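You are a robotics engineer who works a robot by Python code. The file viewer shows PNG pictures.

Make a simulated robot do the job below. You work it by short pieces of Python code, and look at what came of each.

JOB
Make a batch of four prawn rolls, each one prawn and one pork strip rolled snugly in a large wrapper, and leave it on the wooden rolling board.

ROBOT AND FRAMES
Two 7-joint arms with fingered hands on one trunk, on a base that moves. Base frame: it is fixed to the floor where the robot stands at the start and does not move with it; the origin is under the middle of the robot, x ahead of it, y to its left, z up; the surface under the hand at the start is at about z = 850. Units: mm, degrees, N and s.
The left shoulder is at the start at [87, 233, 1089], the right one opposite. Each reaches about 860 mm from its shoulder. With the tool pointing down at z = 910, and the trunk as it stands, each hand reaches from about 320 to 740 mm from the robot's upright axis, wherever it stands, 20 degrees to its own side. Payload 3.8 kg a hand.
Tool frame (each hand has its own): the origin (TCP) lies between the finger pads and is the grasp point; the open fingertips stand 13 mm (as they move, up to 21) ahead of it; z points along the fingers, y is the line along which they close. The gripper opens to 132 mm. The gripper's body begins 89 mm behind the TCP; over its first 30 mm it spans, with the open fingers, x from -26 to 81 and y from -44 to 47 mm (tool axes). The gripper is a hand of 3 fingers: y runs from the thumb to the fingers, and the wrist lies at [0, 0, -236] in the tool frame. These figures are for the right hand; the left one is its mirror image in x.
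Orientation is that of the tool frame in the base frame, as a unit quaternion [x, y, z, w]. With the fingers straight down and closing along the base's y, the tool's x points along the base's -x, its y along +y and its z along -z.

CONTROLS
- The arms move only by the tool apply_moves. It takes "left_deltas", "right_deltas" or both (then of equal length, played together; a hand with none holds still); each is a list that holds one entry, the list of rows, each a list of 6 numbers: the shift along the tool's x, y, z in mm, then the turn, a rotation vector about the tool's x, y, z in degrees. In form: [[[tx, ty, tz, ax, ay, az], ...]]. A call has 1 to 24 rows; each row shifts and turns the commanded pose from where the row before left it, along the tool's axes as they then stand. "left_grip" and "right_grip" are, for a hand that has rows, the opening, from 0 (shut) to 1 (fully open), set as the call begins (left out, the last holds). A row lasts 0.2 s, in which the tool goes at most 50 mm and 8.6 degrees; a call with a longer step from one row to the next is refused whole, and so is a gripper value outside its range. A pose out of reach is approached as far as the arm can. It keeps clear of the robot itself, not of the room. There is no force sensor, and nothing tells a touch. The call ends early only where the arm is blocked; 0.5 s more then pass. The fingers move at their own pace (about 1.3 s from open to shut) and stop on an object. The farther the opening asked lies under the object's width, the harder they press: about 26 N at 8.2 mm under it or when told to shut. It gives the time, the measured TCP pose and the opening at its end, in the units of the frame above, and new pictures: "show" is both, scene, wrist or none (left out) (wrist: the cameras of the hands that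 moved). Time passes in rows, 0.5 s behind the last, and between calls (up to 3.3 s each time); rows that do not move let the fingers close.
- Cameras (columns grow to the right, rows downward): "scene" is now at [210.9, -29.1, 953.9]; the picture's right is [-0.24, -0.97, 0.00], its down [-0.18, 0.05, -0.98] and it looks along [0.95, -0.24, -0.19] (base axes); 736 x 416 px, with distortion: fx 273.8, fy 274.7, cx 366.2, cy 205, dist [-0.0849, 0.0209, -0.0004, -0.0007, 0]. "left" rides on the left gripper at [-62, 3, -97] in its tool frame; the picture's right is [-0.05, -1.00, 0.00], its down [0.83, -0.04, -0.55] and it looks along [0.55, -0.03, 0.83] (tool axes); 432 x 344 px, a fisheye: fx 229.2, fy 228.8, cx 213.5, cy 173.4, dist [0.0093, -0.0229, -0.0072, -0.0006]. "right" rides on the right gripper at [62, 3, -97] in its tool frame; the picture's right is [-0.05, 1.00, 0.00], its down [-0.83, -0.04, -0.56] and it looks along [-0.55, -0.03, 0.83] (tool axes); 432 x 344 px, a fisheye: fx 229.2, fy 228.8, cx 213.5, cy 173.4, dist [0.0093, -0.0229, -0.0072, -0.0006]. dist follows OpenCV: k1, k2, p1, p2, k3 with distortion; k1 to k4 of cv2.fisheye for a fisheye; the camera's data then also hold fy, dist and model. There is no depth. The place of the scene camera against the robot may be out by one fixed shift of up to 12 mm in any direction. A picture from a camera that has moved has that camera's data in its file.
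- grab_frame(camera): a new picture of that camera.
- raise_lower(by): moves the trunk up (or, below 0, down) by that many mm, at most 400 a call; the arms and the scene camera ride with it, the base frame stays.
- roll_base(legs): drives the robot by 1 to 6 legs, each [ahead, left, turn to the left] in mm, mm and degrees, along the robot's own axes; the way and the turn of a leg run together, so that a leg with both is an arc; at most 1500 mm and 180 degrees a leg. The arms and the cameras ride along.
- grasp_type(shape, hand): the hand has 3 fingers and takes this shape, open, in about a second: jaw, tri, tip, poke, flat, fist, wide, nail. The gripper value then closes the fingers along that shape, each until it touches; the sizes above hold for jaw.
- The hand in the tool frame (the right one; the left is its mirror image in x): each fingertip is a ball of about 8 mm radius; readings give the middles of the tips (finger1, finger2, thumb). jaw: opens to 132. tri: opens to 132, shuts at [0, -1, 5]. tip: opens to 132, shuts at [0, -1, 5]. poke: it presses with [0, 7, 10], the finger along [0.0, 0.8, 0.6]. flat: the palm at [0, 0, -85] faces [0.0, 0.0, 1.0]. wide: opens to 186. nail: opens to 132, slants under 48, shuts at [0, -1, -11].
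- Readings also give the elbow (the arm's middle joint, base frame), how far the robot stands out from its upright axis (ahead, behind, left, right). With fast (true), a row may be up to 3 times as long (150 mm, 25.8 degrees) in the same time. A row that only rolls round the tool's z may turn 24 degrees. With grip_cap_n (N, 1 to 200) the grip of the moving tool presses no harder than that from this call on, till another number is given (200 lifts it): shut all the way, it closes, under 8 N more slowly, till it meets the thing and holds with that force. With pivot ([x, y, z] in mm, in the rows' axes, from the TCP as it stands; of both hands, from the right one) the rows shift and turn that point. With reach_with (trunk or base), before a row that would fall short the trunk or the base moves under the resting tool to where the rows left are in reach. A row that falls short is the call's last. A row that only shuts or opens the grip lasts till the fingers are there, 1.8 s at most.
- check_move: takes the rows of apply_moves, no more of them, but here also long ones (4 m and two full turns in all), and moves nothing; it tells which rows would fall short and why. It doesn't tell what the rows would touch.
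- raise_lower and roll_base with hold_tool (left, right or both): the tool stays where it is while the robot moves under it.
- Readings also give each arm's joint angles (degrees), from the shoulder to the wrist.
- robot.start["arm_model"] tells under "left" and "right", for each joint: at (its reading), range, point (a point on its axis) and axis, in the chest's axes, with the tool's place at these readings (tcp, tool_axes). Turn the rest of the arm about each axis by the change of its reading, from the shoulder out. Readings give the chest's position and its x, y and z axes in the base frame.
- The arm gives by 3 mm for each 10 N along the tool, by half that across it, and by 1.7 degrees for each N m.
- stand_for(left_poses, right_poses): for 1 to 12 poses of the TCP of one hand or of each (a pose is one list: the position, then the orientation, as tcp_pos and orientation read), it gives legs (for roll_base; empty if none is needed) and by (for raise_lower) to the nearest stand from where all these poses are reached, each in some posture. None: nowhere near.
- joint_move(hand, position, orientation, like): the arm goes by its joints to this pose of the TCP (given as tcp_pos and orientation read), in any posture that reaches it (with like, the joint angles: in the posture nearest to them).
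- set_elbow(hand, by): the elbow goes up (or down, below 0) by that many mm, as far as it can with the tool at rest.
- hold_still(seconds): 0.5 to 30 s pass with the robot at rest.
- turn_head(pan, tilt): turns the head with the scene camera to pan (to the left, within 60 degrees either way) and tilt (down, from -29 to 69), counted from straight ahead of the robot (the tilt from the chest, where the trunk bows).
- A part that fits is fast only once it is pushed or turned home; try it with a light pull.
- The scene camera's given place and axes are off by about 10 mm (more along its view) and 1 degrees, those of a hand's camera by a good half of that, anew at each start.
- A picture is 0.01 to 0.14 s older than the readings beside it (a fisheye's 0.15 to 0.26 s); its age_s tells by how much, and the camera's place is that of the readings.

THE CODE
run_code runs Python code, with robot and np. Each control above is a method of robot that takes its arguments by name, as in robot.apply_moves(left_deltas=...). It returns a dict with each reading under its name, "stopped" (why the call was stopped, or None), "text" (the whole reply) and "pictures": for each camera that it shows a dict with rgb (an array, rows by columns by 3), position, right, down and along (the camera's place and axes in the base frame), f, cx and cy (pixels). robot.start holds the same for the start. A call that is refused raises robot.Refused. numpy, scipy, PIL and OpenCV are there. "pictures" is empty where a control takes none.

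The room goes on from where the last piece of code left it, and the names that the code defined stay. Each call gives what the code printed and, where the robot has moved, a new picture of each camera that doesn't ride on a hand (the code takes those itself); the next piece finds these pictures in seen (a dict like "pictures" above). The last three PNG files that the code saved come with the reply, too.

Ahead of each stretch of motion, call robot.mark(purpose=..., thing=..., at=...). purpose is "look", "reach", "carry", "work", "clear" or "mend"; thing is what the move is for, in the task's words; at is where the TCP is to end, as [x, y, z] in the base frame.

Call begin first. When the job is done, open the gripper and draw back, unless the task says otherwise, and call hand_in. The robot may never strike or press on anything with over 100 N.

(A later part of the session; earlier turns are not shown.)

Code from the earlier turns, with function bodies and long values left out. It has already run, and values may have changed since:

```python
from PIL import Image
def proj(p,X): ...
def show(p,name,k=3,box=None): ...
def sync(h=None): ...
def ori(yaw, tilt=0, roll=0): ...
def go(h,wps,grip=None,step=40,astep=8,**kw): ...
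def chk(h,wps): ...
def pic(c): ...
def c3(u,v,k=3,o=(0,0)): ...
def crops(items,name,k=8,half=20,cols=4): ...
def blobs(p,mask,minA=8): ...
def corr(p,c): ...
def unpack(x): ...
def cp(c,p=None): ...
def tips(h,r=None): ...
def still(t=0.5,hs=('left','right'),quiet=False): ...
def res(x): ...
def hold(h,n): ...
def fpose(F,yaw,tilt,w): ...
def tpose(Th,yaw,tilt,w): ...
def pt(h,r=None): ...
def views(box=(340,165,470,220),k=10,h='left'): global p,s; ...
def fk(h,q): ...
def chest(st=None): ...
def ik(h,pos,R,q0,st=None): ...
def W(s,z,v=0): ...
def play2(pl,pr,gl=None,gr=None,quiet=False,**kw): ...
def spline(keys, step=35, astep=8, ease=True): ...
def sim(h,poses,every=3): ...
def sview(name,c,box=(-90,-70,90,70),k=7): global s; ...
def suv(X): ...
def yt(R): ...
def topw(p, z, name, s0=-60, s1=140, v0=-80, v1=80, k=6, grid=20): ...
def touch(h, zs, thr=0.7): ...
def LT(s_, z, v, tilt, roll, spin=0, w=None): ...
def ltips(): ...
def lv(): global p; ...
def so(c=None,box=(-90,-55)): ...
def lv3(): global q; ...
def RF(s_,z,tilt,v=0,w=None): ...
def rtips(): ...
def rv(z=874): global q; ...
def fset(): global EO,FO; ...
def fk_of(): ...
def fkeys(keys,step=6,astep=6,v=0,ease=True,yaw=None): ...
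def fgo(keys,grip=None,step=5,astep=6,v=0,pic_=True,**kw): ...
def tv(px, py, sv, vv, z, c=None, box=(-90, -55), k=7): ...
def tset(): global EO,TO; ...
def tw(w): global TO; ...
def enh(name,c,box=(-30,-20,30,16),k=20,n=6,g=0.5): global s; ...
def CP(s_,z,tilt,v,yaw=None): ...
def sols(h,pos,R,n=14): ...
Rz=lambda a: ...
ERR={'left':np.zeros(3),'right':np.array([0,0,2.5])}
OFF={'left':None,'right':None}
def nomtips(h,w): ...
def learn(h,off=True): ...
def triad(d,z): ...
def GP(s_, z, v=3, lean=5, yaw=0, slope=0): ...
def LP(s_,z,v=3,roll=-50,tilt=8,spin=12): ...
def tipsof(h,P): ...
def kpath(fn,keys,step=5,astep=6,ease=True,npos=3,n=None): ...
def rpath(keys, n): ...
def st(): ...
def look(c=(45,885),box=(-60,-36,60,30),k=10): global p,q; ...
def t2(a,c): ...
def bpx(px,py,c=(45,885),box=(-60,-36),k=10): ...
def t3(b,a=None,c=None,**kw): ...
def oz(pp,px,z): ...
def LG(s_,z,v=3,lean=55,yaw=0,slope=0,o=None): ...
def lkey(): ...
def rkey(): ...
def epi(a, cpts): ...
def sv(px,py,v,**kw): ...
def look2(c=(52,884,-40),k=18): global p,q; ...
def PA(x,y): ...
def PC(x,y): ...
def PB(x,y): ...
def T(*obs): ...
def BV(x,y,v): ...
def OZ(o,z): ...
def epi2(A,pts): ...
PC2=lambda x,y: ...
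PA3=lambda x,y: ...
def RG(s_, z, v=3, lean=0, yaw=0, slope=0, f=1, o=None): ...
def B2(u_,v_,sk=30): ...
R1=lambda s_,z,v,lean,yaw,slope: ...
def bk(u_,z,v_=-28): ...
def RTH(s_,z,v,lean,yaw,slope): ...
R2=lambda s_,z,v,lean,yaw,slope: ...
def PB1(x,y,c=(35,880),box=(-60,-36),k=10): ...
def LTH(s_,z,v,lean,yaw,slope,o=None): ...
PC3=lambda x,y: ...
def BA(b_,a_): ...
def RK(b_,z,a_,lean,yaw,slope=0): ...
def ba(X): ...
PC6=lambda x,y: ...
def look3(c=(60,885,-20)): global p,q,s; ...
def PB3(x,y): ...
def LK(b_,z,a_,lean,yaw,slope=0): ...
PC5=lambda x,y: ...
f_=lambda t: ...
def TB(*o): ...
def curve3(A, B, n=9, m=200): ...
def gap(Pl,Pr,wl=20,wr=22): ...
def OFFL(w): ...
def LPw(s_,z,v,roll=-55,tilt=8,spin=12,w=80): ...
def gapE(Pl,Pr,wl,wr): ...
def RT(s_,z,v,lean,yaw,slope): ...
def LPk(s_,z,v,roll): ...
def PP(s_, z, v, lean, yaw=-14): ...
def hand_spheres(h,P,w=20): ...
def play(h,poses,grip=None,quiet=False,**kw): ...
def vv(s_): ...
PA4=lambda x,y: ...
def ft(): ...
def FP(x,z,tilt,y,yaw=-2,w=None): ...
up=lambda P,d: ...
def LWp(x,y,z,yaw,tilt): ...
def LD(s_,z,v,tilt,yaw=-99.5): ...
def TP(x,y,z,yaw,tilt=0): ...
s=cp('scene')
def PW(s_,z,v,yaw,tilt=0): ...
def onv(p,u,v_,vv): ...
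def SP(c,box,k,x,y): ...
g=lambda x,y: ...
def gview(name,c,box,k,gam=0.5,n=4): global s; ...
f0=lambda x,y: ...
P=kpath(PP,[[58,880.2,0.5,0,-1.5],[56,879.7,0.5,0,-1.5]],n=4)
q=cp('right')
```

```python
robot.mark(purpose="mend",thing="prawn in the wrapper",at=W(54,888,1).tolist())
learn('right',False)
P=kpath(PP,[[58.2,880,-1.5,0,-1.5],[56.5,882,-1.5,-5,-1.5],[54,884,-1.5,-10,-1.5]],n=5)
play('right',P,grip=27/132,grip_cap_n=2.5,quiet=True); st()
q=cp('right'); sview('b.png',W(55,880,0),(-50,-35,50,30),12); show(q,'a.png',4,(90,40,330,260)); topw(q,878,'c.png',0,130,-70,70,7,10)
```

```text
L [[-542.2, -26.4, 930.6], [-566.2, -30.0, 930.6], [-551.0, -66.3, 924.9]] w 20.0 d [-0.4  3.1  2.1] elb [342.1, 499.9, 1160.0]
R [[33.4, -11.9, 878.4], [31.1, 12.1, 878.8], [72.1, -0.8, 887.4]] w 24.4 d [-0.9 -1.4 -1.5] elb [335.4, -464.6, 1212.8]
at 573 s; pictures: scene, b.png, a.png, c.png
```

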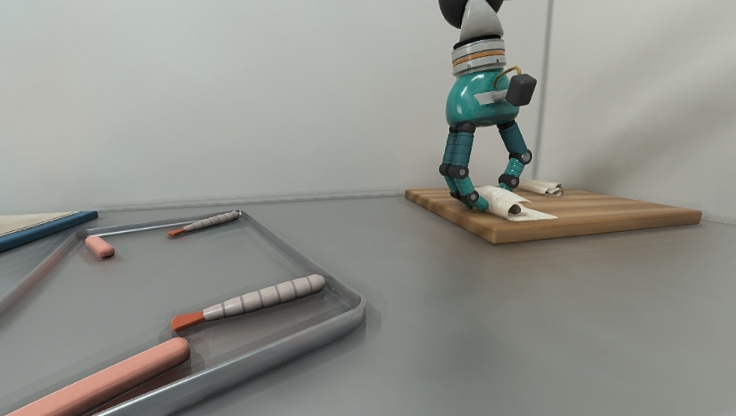

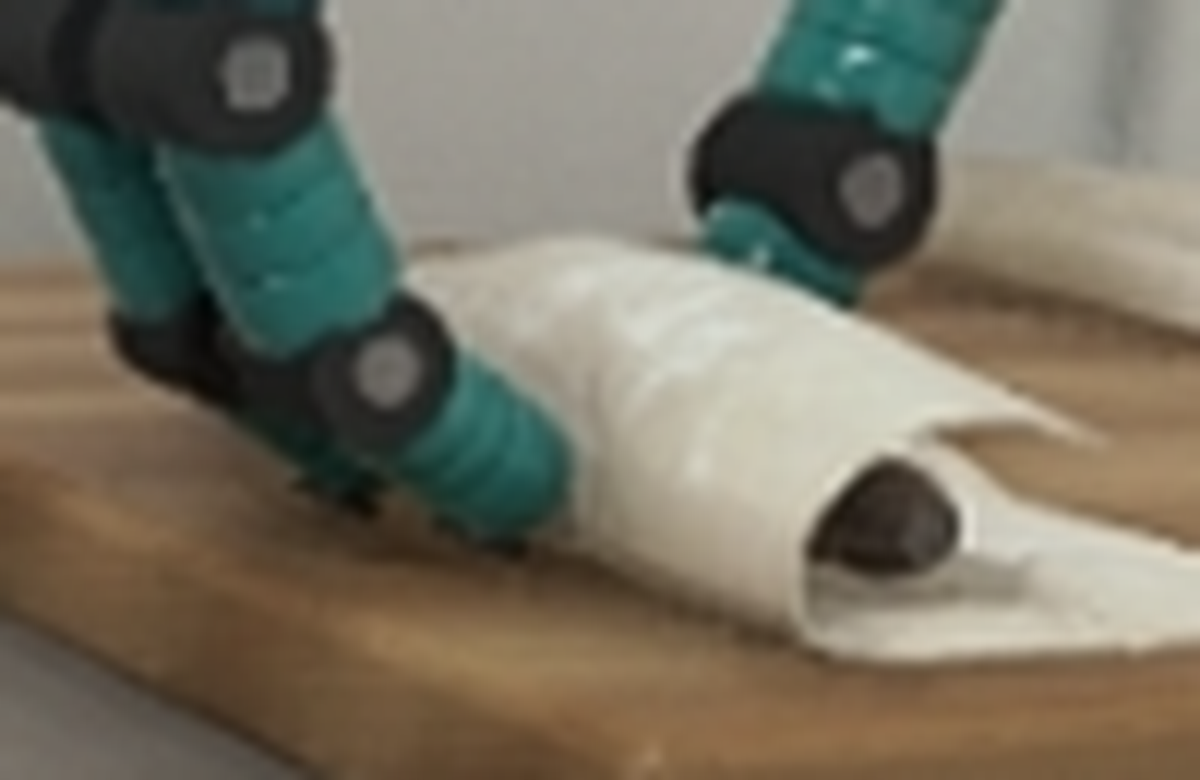

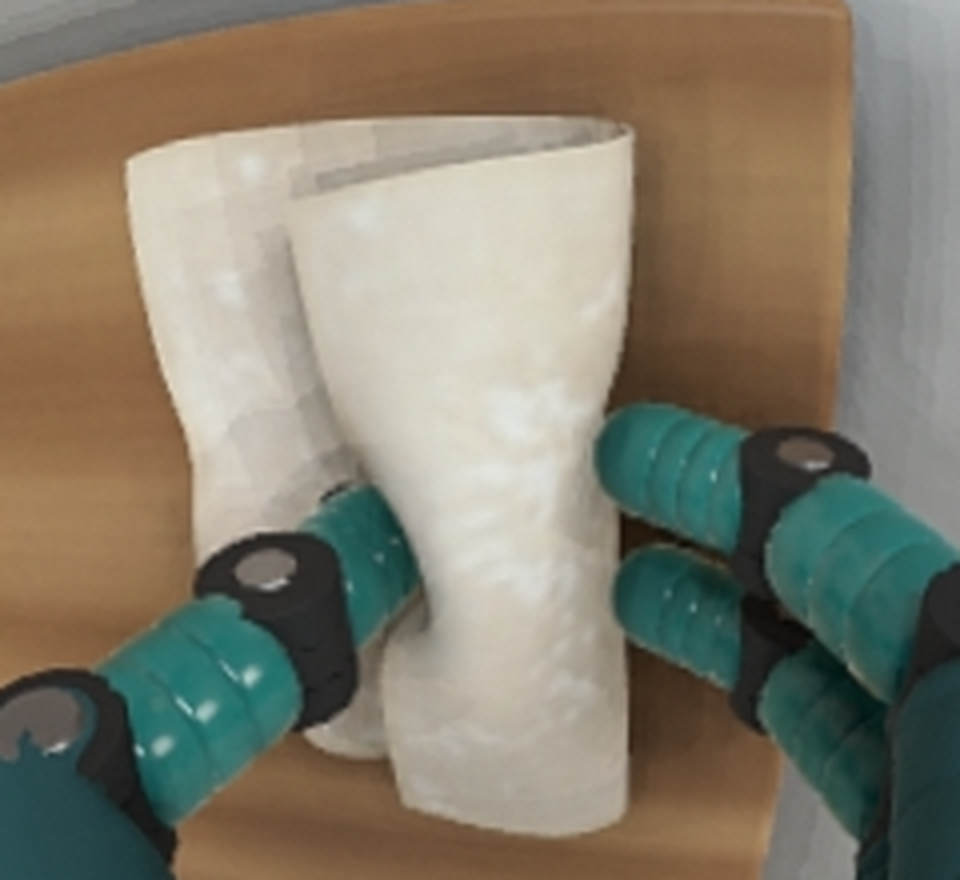

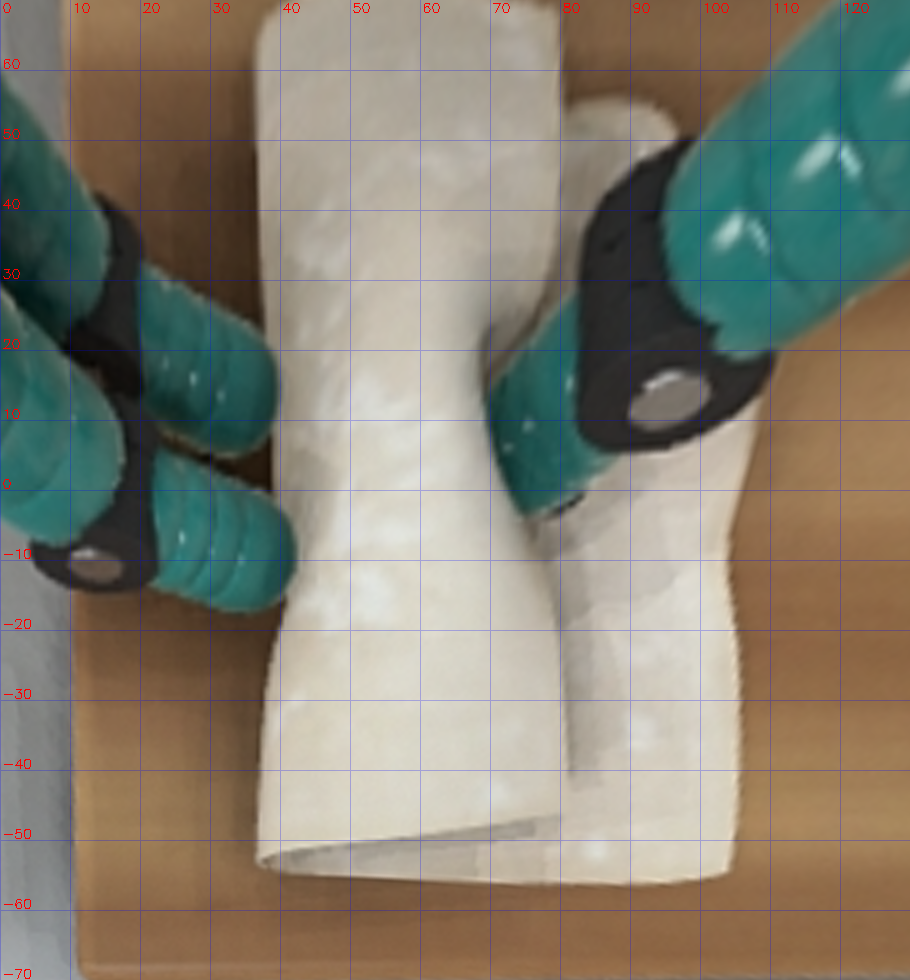

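```python
f=gview('a.png',W(60,875,-45),(-22,-14,26,12),25)
print('head',onv(*f0(925,538),-37))
```

```text
head [ 63.8 -37.  876.2]
at 573 s; pictures: a.png
```

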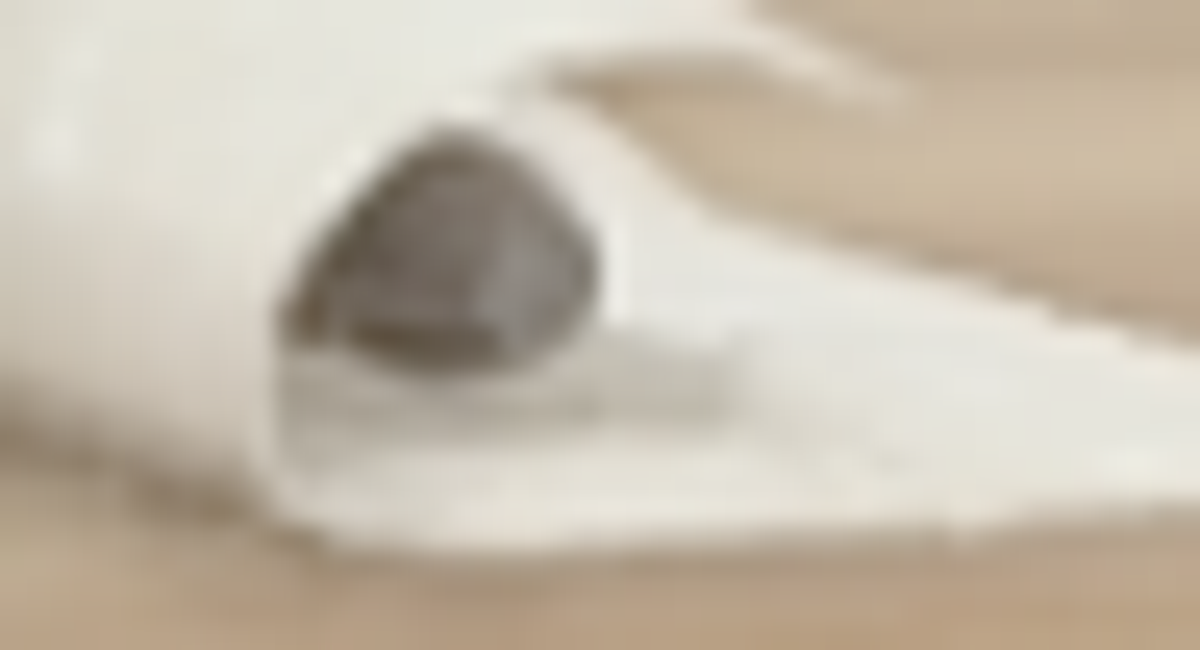

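```python
P=kpath(PP,[[54,884,-1.5,-10,-1.5],[50,886.3,-1.5,-10,-1.5],[44,887.2,-1.5,-10,-1.5]],n=5)
play('right',P,quiet=True); st()
q=cp('right'); sview('b.png',W(55,880,0),(-50,-35,50,30),12); show(q,'a.png',4,(90,40,330,260)); topw(q,878,'c.png',0,130,-70,70,7,10)
```

```text
L [[-542.4, -26.5, 930.5], [-566.4, -30.0, 930.5], [-551.2, -66.3, 924.8]] w 20.0 d [-0.4  2.9  2.2] elb [342.1, 499.9, 1160.0]
R [[24.1, -10.3, 880.5], [21.8, 13.7, 880.9], [62.8, 0.8, 889.5]] w 24.4 d [-2.3 -0.4 -0.4] elb [339.8, -457.3, 1216.9]
at 574 s; pictures: scene, b.png, a.png, c.png
```

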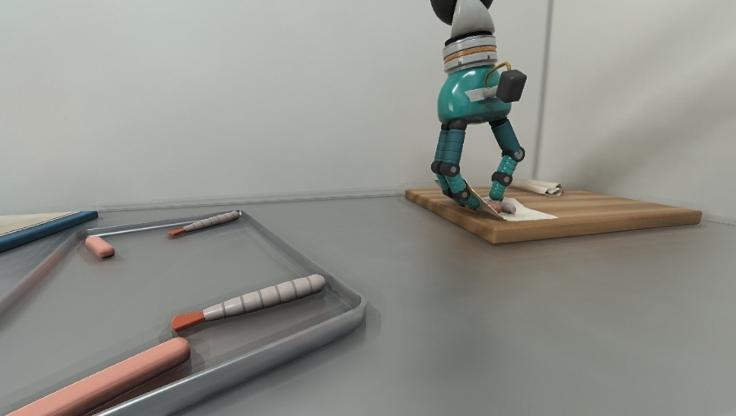

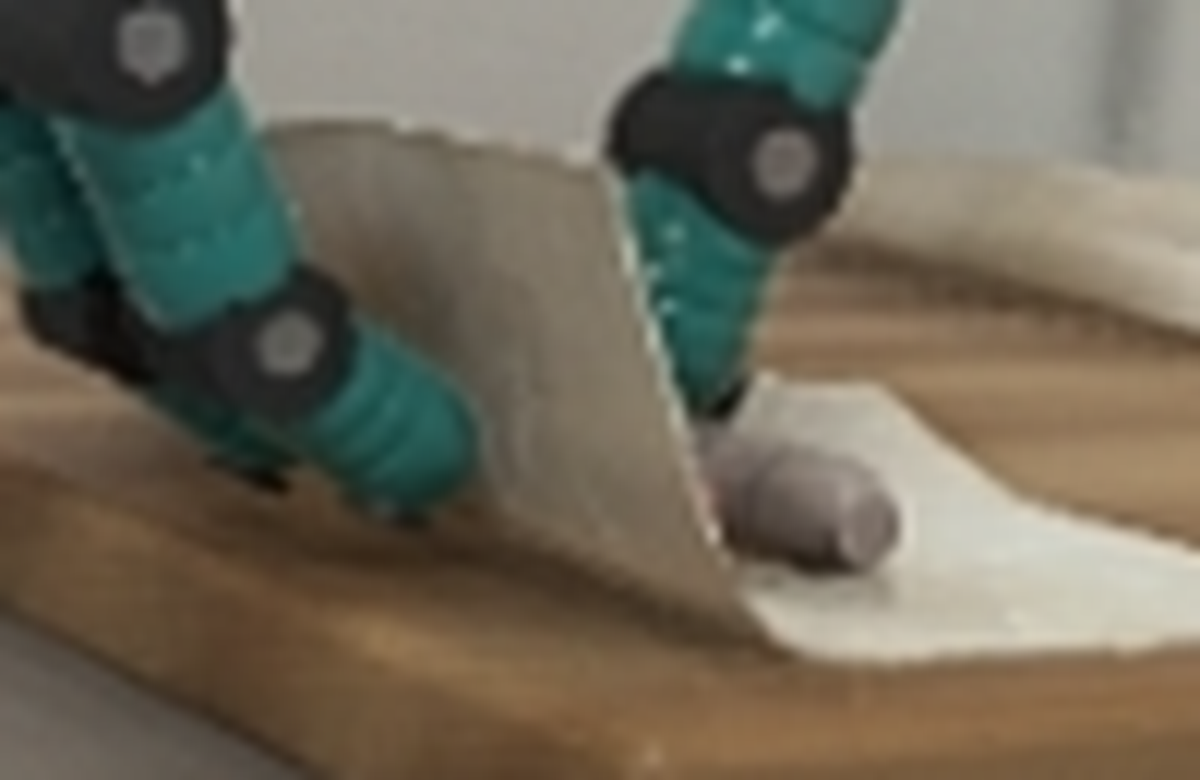

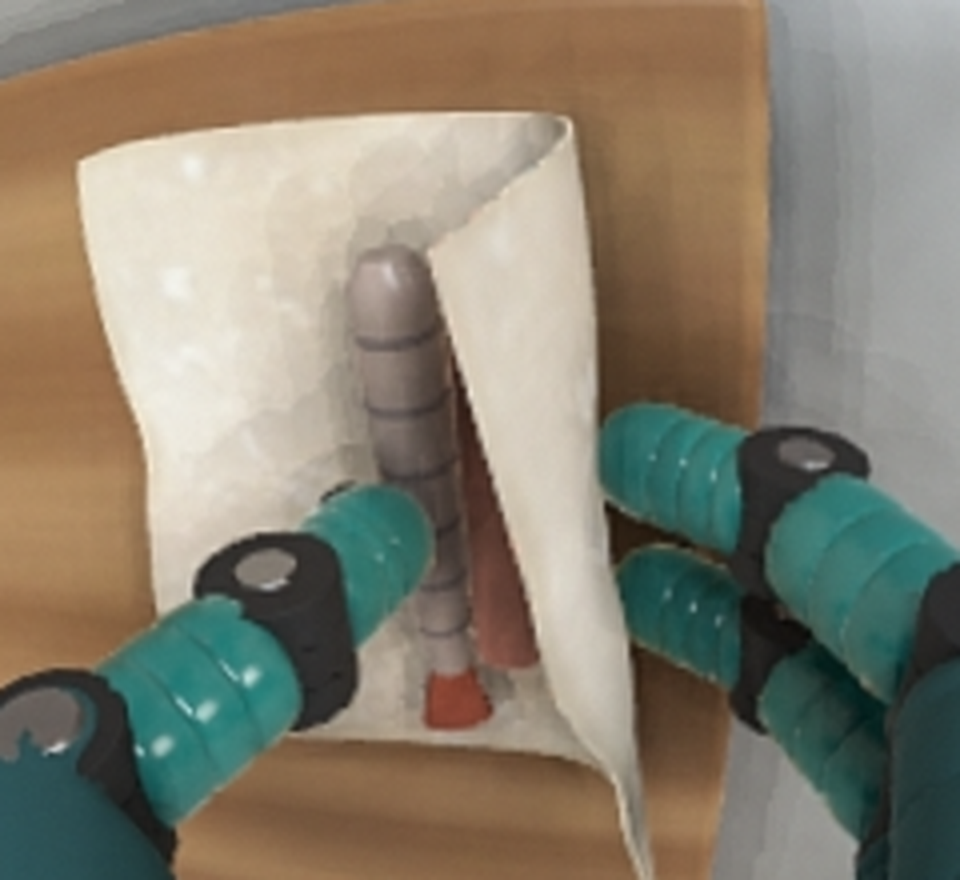

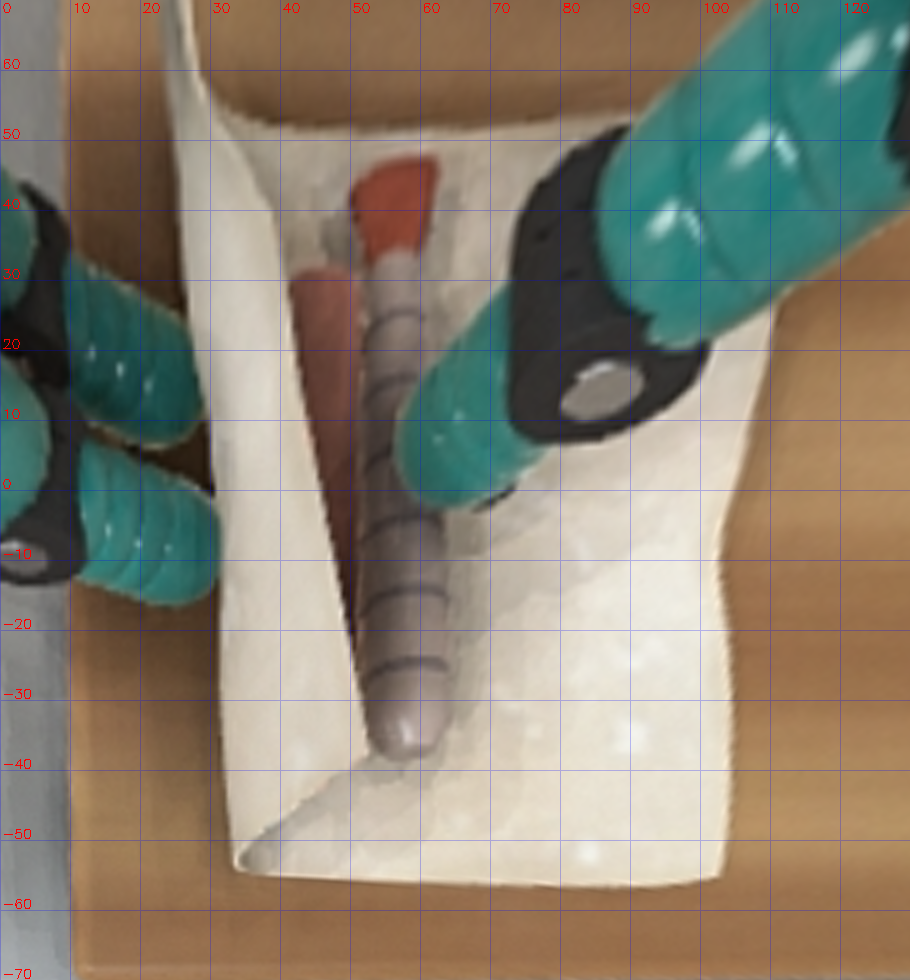

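```python
q=cp('right'); sview('b.png',W(35,885,0),(-50,-35,50,30),12); show(q,'a.png',3); topw(q,875,'c.png',-20,130,-70,70,6,10); print(suv(q['position']))
```

```text
[ 21.5 -68.1 989.1]
at 575 s; pictures: b.png, a.png, c.png
```

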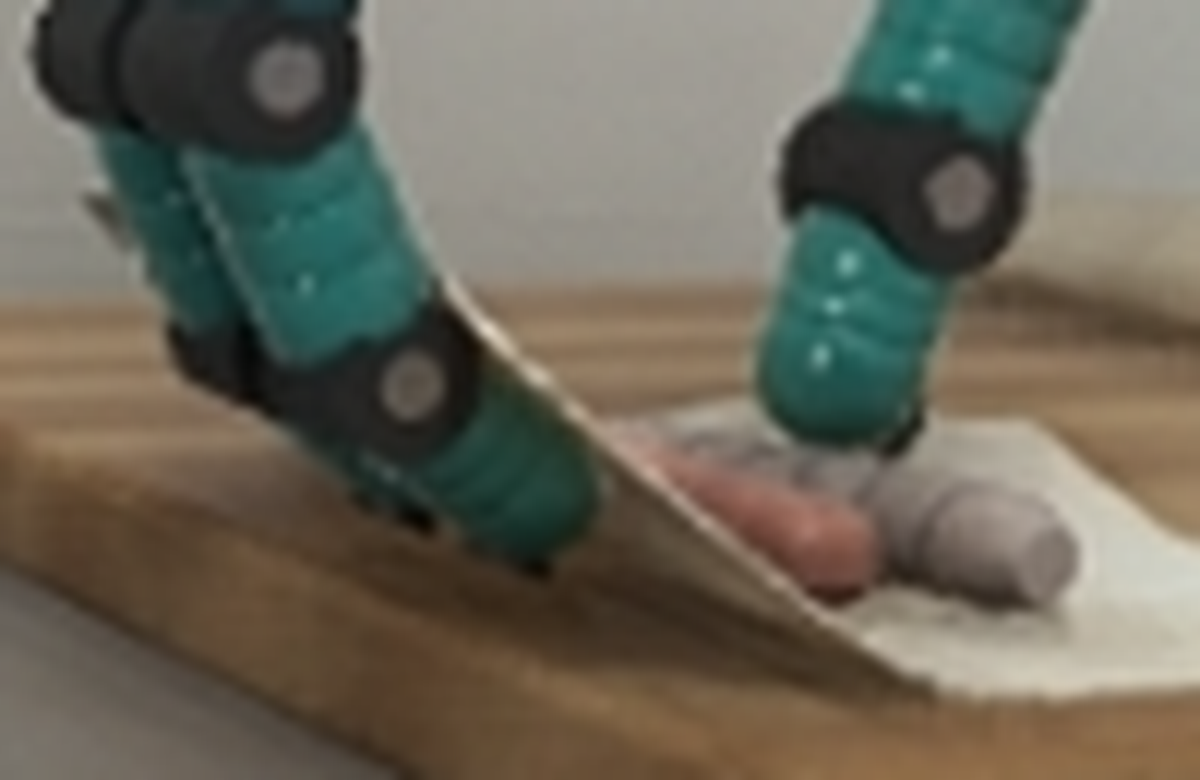

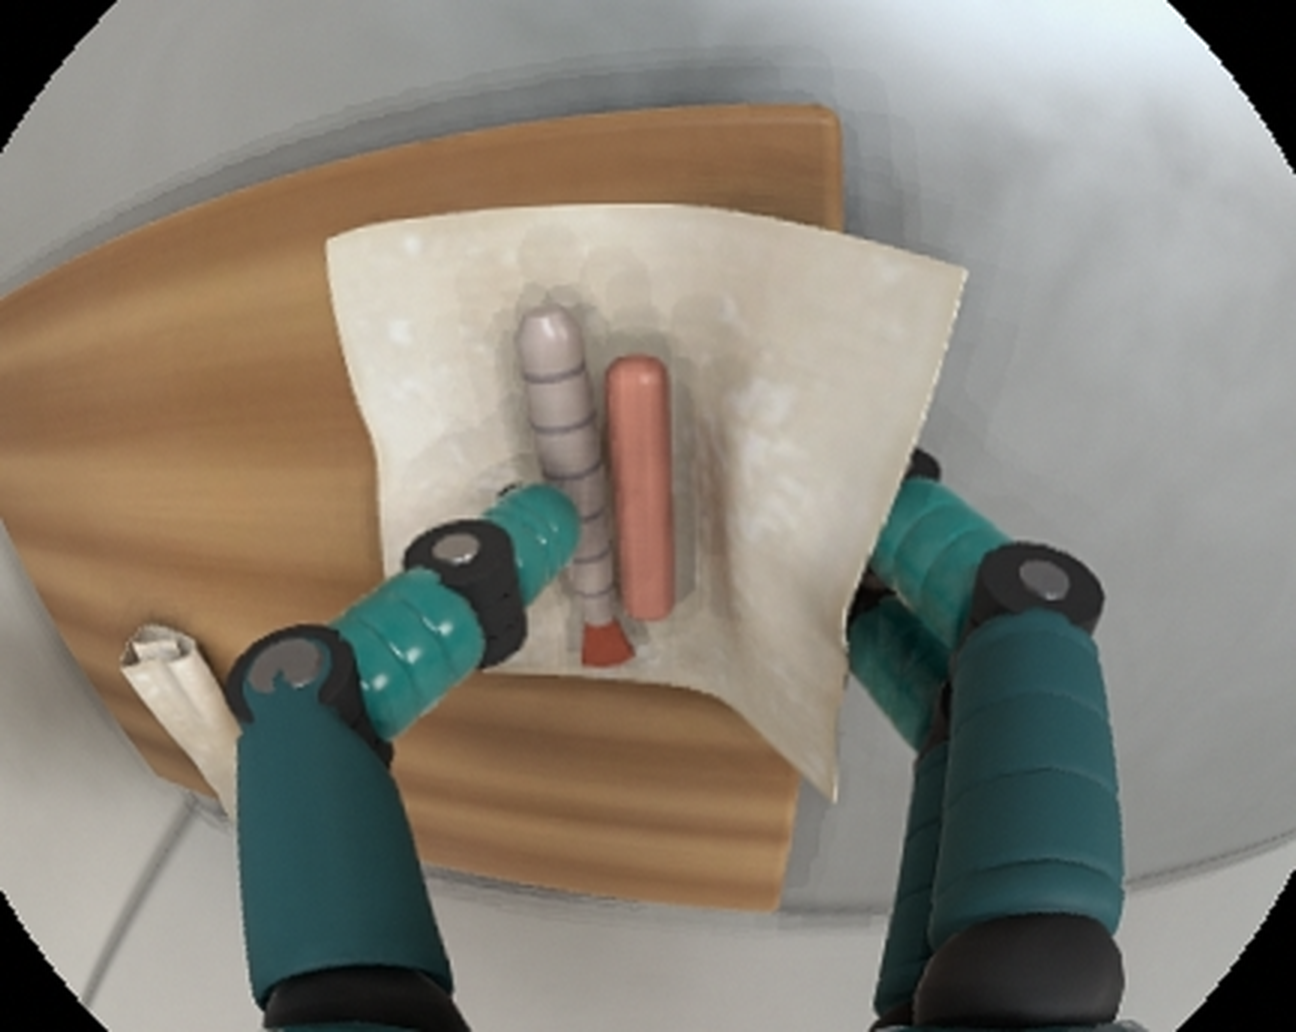

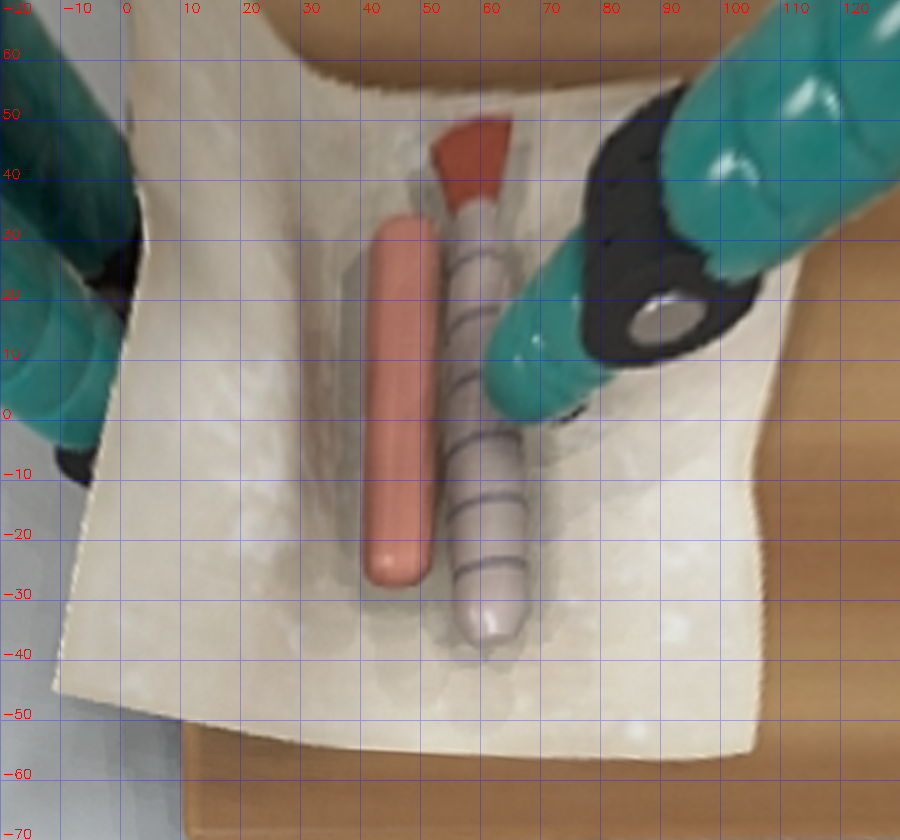

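```python
learn('right')
def PT(s_,z,v,lean,yaw):
    R=ori(80.5+yaw,lean); return (W(s_,z,v)+ERR['right']-R.apply(OFF['right'][2]),R)
print(tipsof('right',PT(62.8,889.5,0.8,-10,-1.5)))
robot.mark(purpose="mend",thing="prawn and pork on the wrapper",at=W(30,888,1).tolist())
P=kpath(PT,[[62.8,889.5,0.8,-10,-1.5],[61,888.3,0.8,-9,-1.5],[53.5,888.2,0.8,-8.5,-1.5]],n=5)
play('right',P,quiet=True); st()
q=cp('right'); sview('b.png',W(35,885,0),(-50,-35,50,30),12); topw(q,875,'c.png',-20,130,-70,70,6,10)
```

```text
[[24.1, -10.3, 880.4], [21.8, 13.7, 880.9], [62.8, 0.8, 889.5]]
L [[-542.4, -26.6, 930.5], [-566.4, -30.1, 930.5], [-551.2, -66.4, 924.8]] w 20.0 d [-0.3  2.9  2.2] elb [342.1, 499.9, 1160.0]
R [[11.5, -11.7, 880.8], [12.1, 11.3, 880.8], [54.8, -1.1, 887.4]] w 28.5 d [-0.8 -0.6 -0.5] elb [342.9, -456.9, 1213.8]
at 576 s; pictures: scene, b.png, c.png
```

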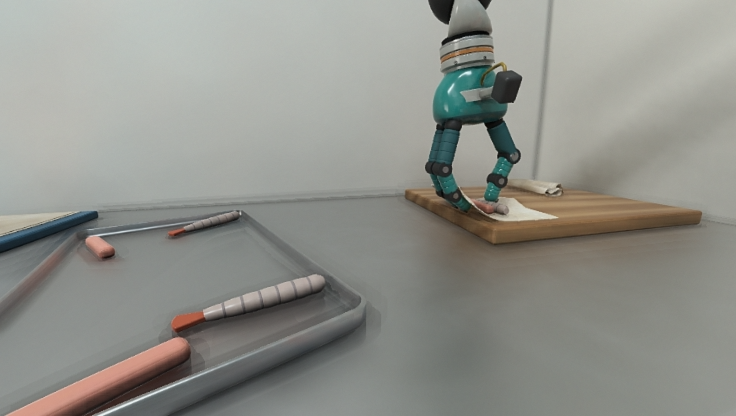

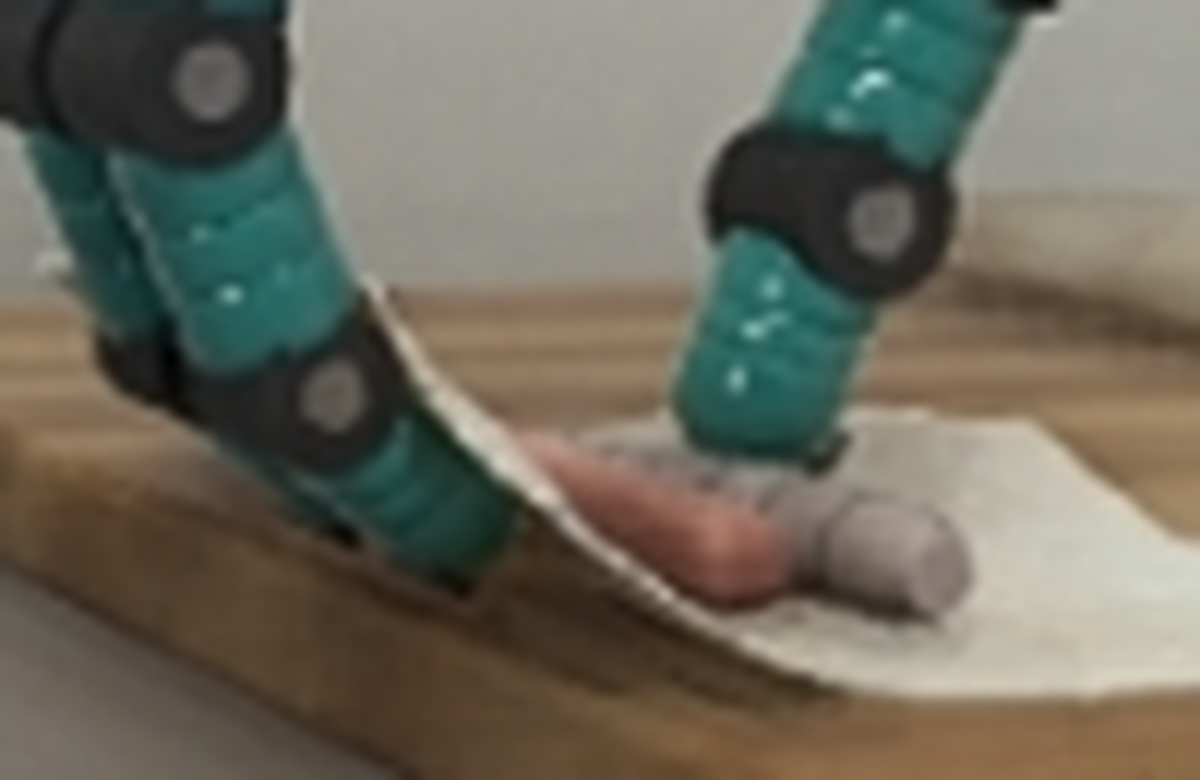

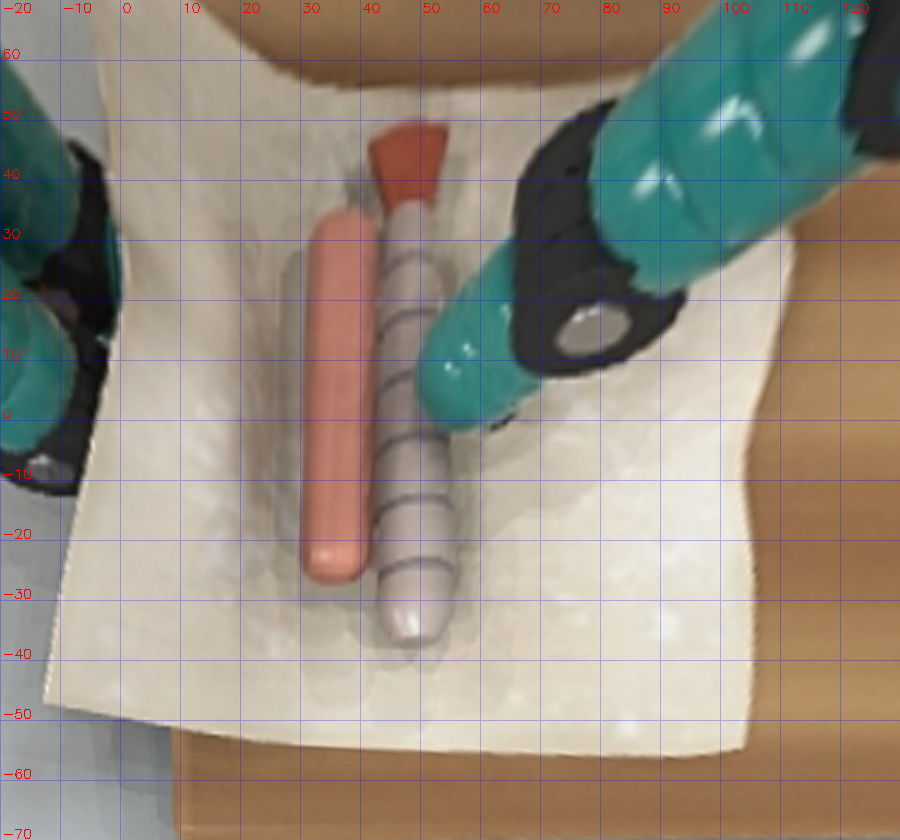

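```python
learn('right')
robot.mark(purpose="mend",thing="wrapper flap",at=W(14,901,5).tolist())
k=[33.3,884.1,-0.6,-8.5,-1.5]; print(tipsof('right',PP(*k)))
play('right',kpath(PP,[k,[32,890,0,-11,-1.5]],n=2),quiet=True)
play('right',kpath(PP,[[32,890,0,-11,-1.5],[24,895,2,-16,-2],[15,897.5,4,-20,-2]],n=4),grip=12/132,grip_cap_n=5,quiet=True); st()
q=cp('right'); sview('b.png',W(35,885,0),(-50,-35,50,30),12); show(q,'a.png',4,(90,40,330,260)); topw(q,875,'c.png',-20,130,-70,70,6,10)
```

```text
[[11.6, -12.0, 880.6], [12.2, 11.1, 880.5], [54.9, -1.5, 887.2]]
L [[-542.4, -26.4, 930.5], [-566.4, -29.9, 930.5], [-551.3, -66.2, 924.8]] w 20.0 d [-0.5  2.9  2.2] elb [342.1, 499.9, 1160.0]
R [[0.1, -7.0, 893.3], [0.5, 17.1, 893.0], [27.4, 4.2, 903.5]] w 13.2 d [-1.8 -1.6 -1.5] elb [378.9, -409.9, 1230.3]
at 579 s; pictures: scene, b.png, a.png, c.png
```

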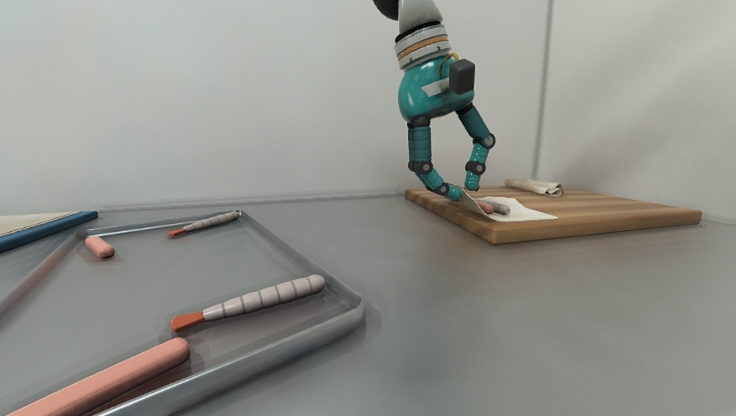

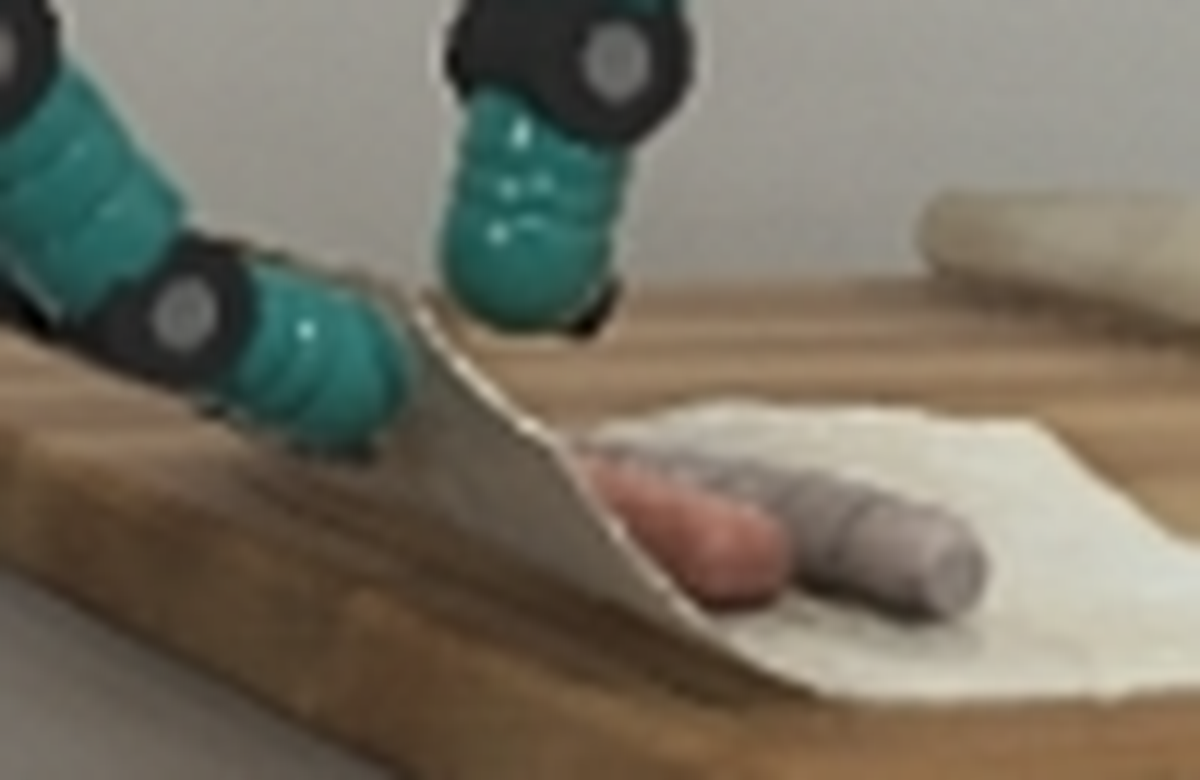

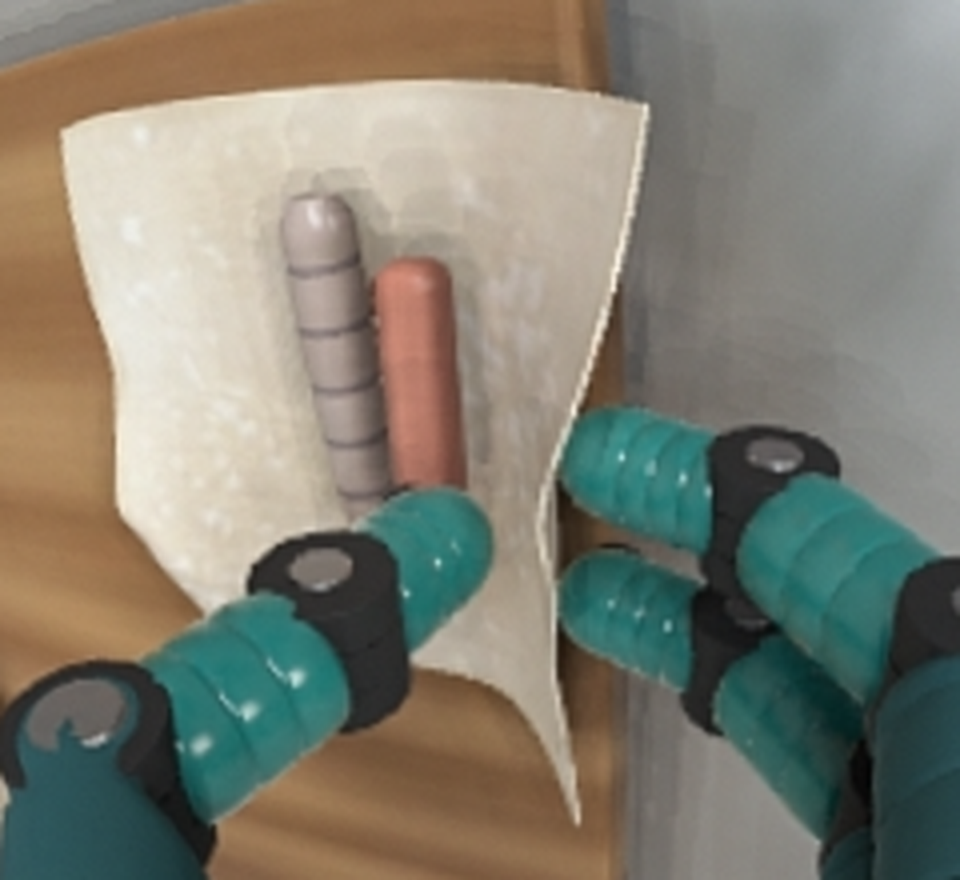

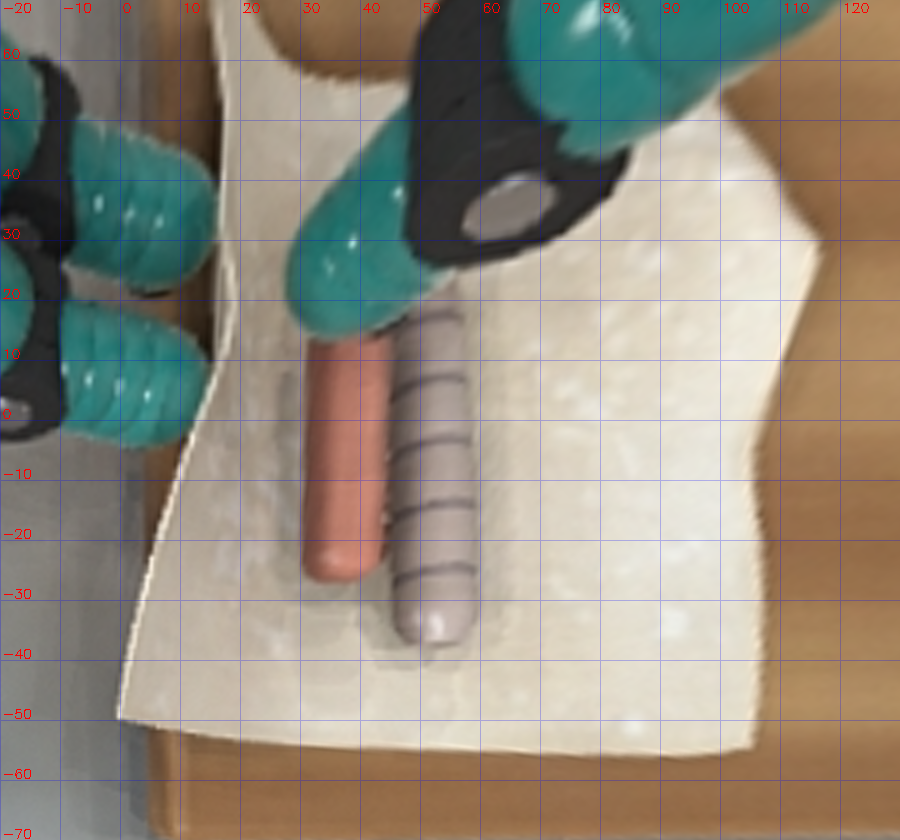

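```python
f=lambda x,y: SP(W(35,885,0),(-50,-35),12,x,y)
g=lambda x,y: (q,90+x/4-0.5,40+y/4-0.5)
print(curve3([f(530,430),f(470,370),f(420,315),f(395,285),f(340,270)],[g(648,103),g(620,270),g(580,405),g(545,505),g(548,560),g(555,680),g(578,825)],7))
learn('right')
play('right',kpath(PP,[[13.9,898.3,4.6,-20,-2],[15,895,4.6,-20,-2]],n=1)*1+[PP(15,895,4.6,-20,-2)]*3,grip=0,grip_cap_n=5,quiet=True); st()
q=cp('right'); sview('b.png',W(35,885,0),(-50,-35,50,30),12); show(q,'a.png',4,(90,40,330,260))
```

```text
[[ -2.5 -42.9 894.1   0. ]
 [ -1.5 -36.1 895.6   0. ]
 [  0.5 -27.4 896.9   0. ]
 [  3.6 -17.  898.1   0. ]
 [  8.   -4.1 899.2   0. ]
 [  8.6   3.5 900.7   0. ]
 [  8.7  12.1 900.7   0. ]]
L [[-542.4, -26.5, 930.5], [-566.4, -30.0, 930.5], [-551.2, -66.3, 924.8]] w 20.0 d [-0.4  2.9  2.2] elb [342.1, 499.9, 1160.0]
R [[10.7, -6.1, 892.6], [10.1, 17.7, 892.6], [22.6, 4.8, 897.4]] w 0.1 d [-2.5 -1.4 -3.3] elb [380.4, -412.1, 1230.4]
at 580 s; pictures: scene, b.png, a.png
```

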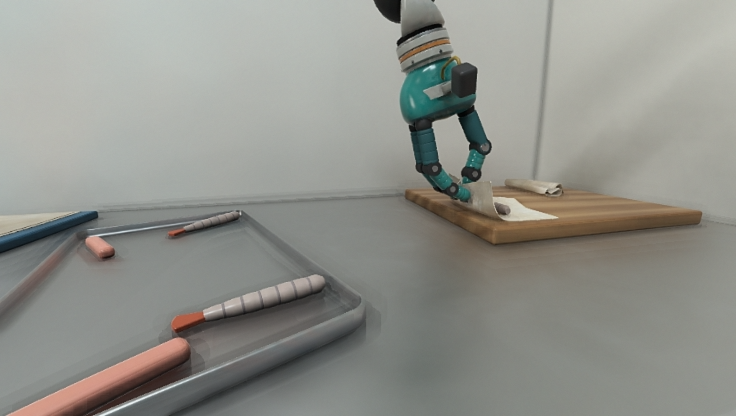

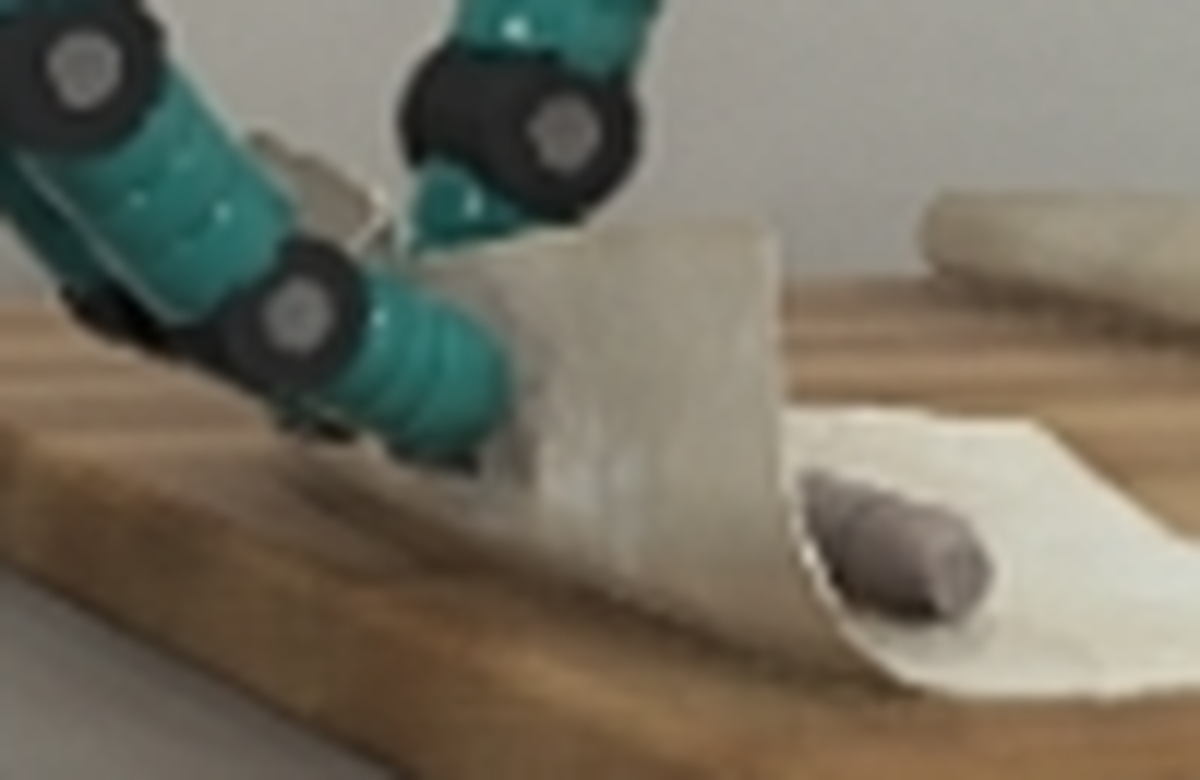

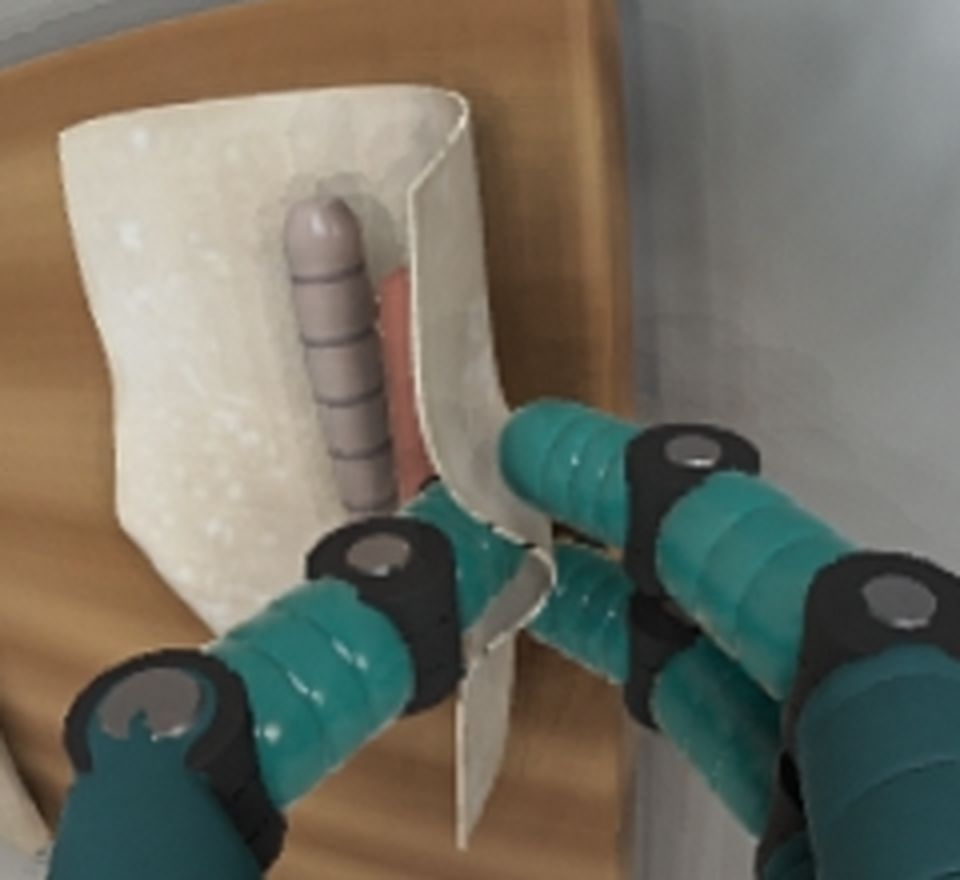

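```python
learn('right')
robot.mark(purpose="work",thing="wrapper flap",at=W(50,898,4).tolist())
P=kpath(PP,[[16,895.5,5,-20,-2],[23.5,899.3,5,-10,-2],[33,900.5,4.5,2,-2],[42,898.7,4,13,-2],[47.5,896.3,4,20,-2],[50.5,894.8,4,24,-2]],step=5,astep=5)
play('right',P,quiet=True); st()
q=cp('right'); sview('b.png',W(50,880,0),(-50,-35,50,30),12); show(q,'a.png',4,(90,40,330,260)); topw(q,875,'c.png',0,130,-70,70,7,10)
```

```text
L [[-542.7, -26.5, 930.4], [-566.7, -30.1, 930.4], [-551.5, -66.4, 924.7]] w 20.0 d [-0.4  2.6  2.3] elb [342.1, 499.9, 1160.0]
R [[44.3, -8.1, 894.6], [43.8, 15.8, 894.8], [54.8, 2.4, 891.8]] w 0.1 d [-2.  -1.7 -2.6] elb [257.5, -528.6, 1173.4]
at 583 s; pictures: scene, b.png, a.png, c.png
```

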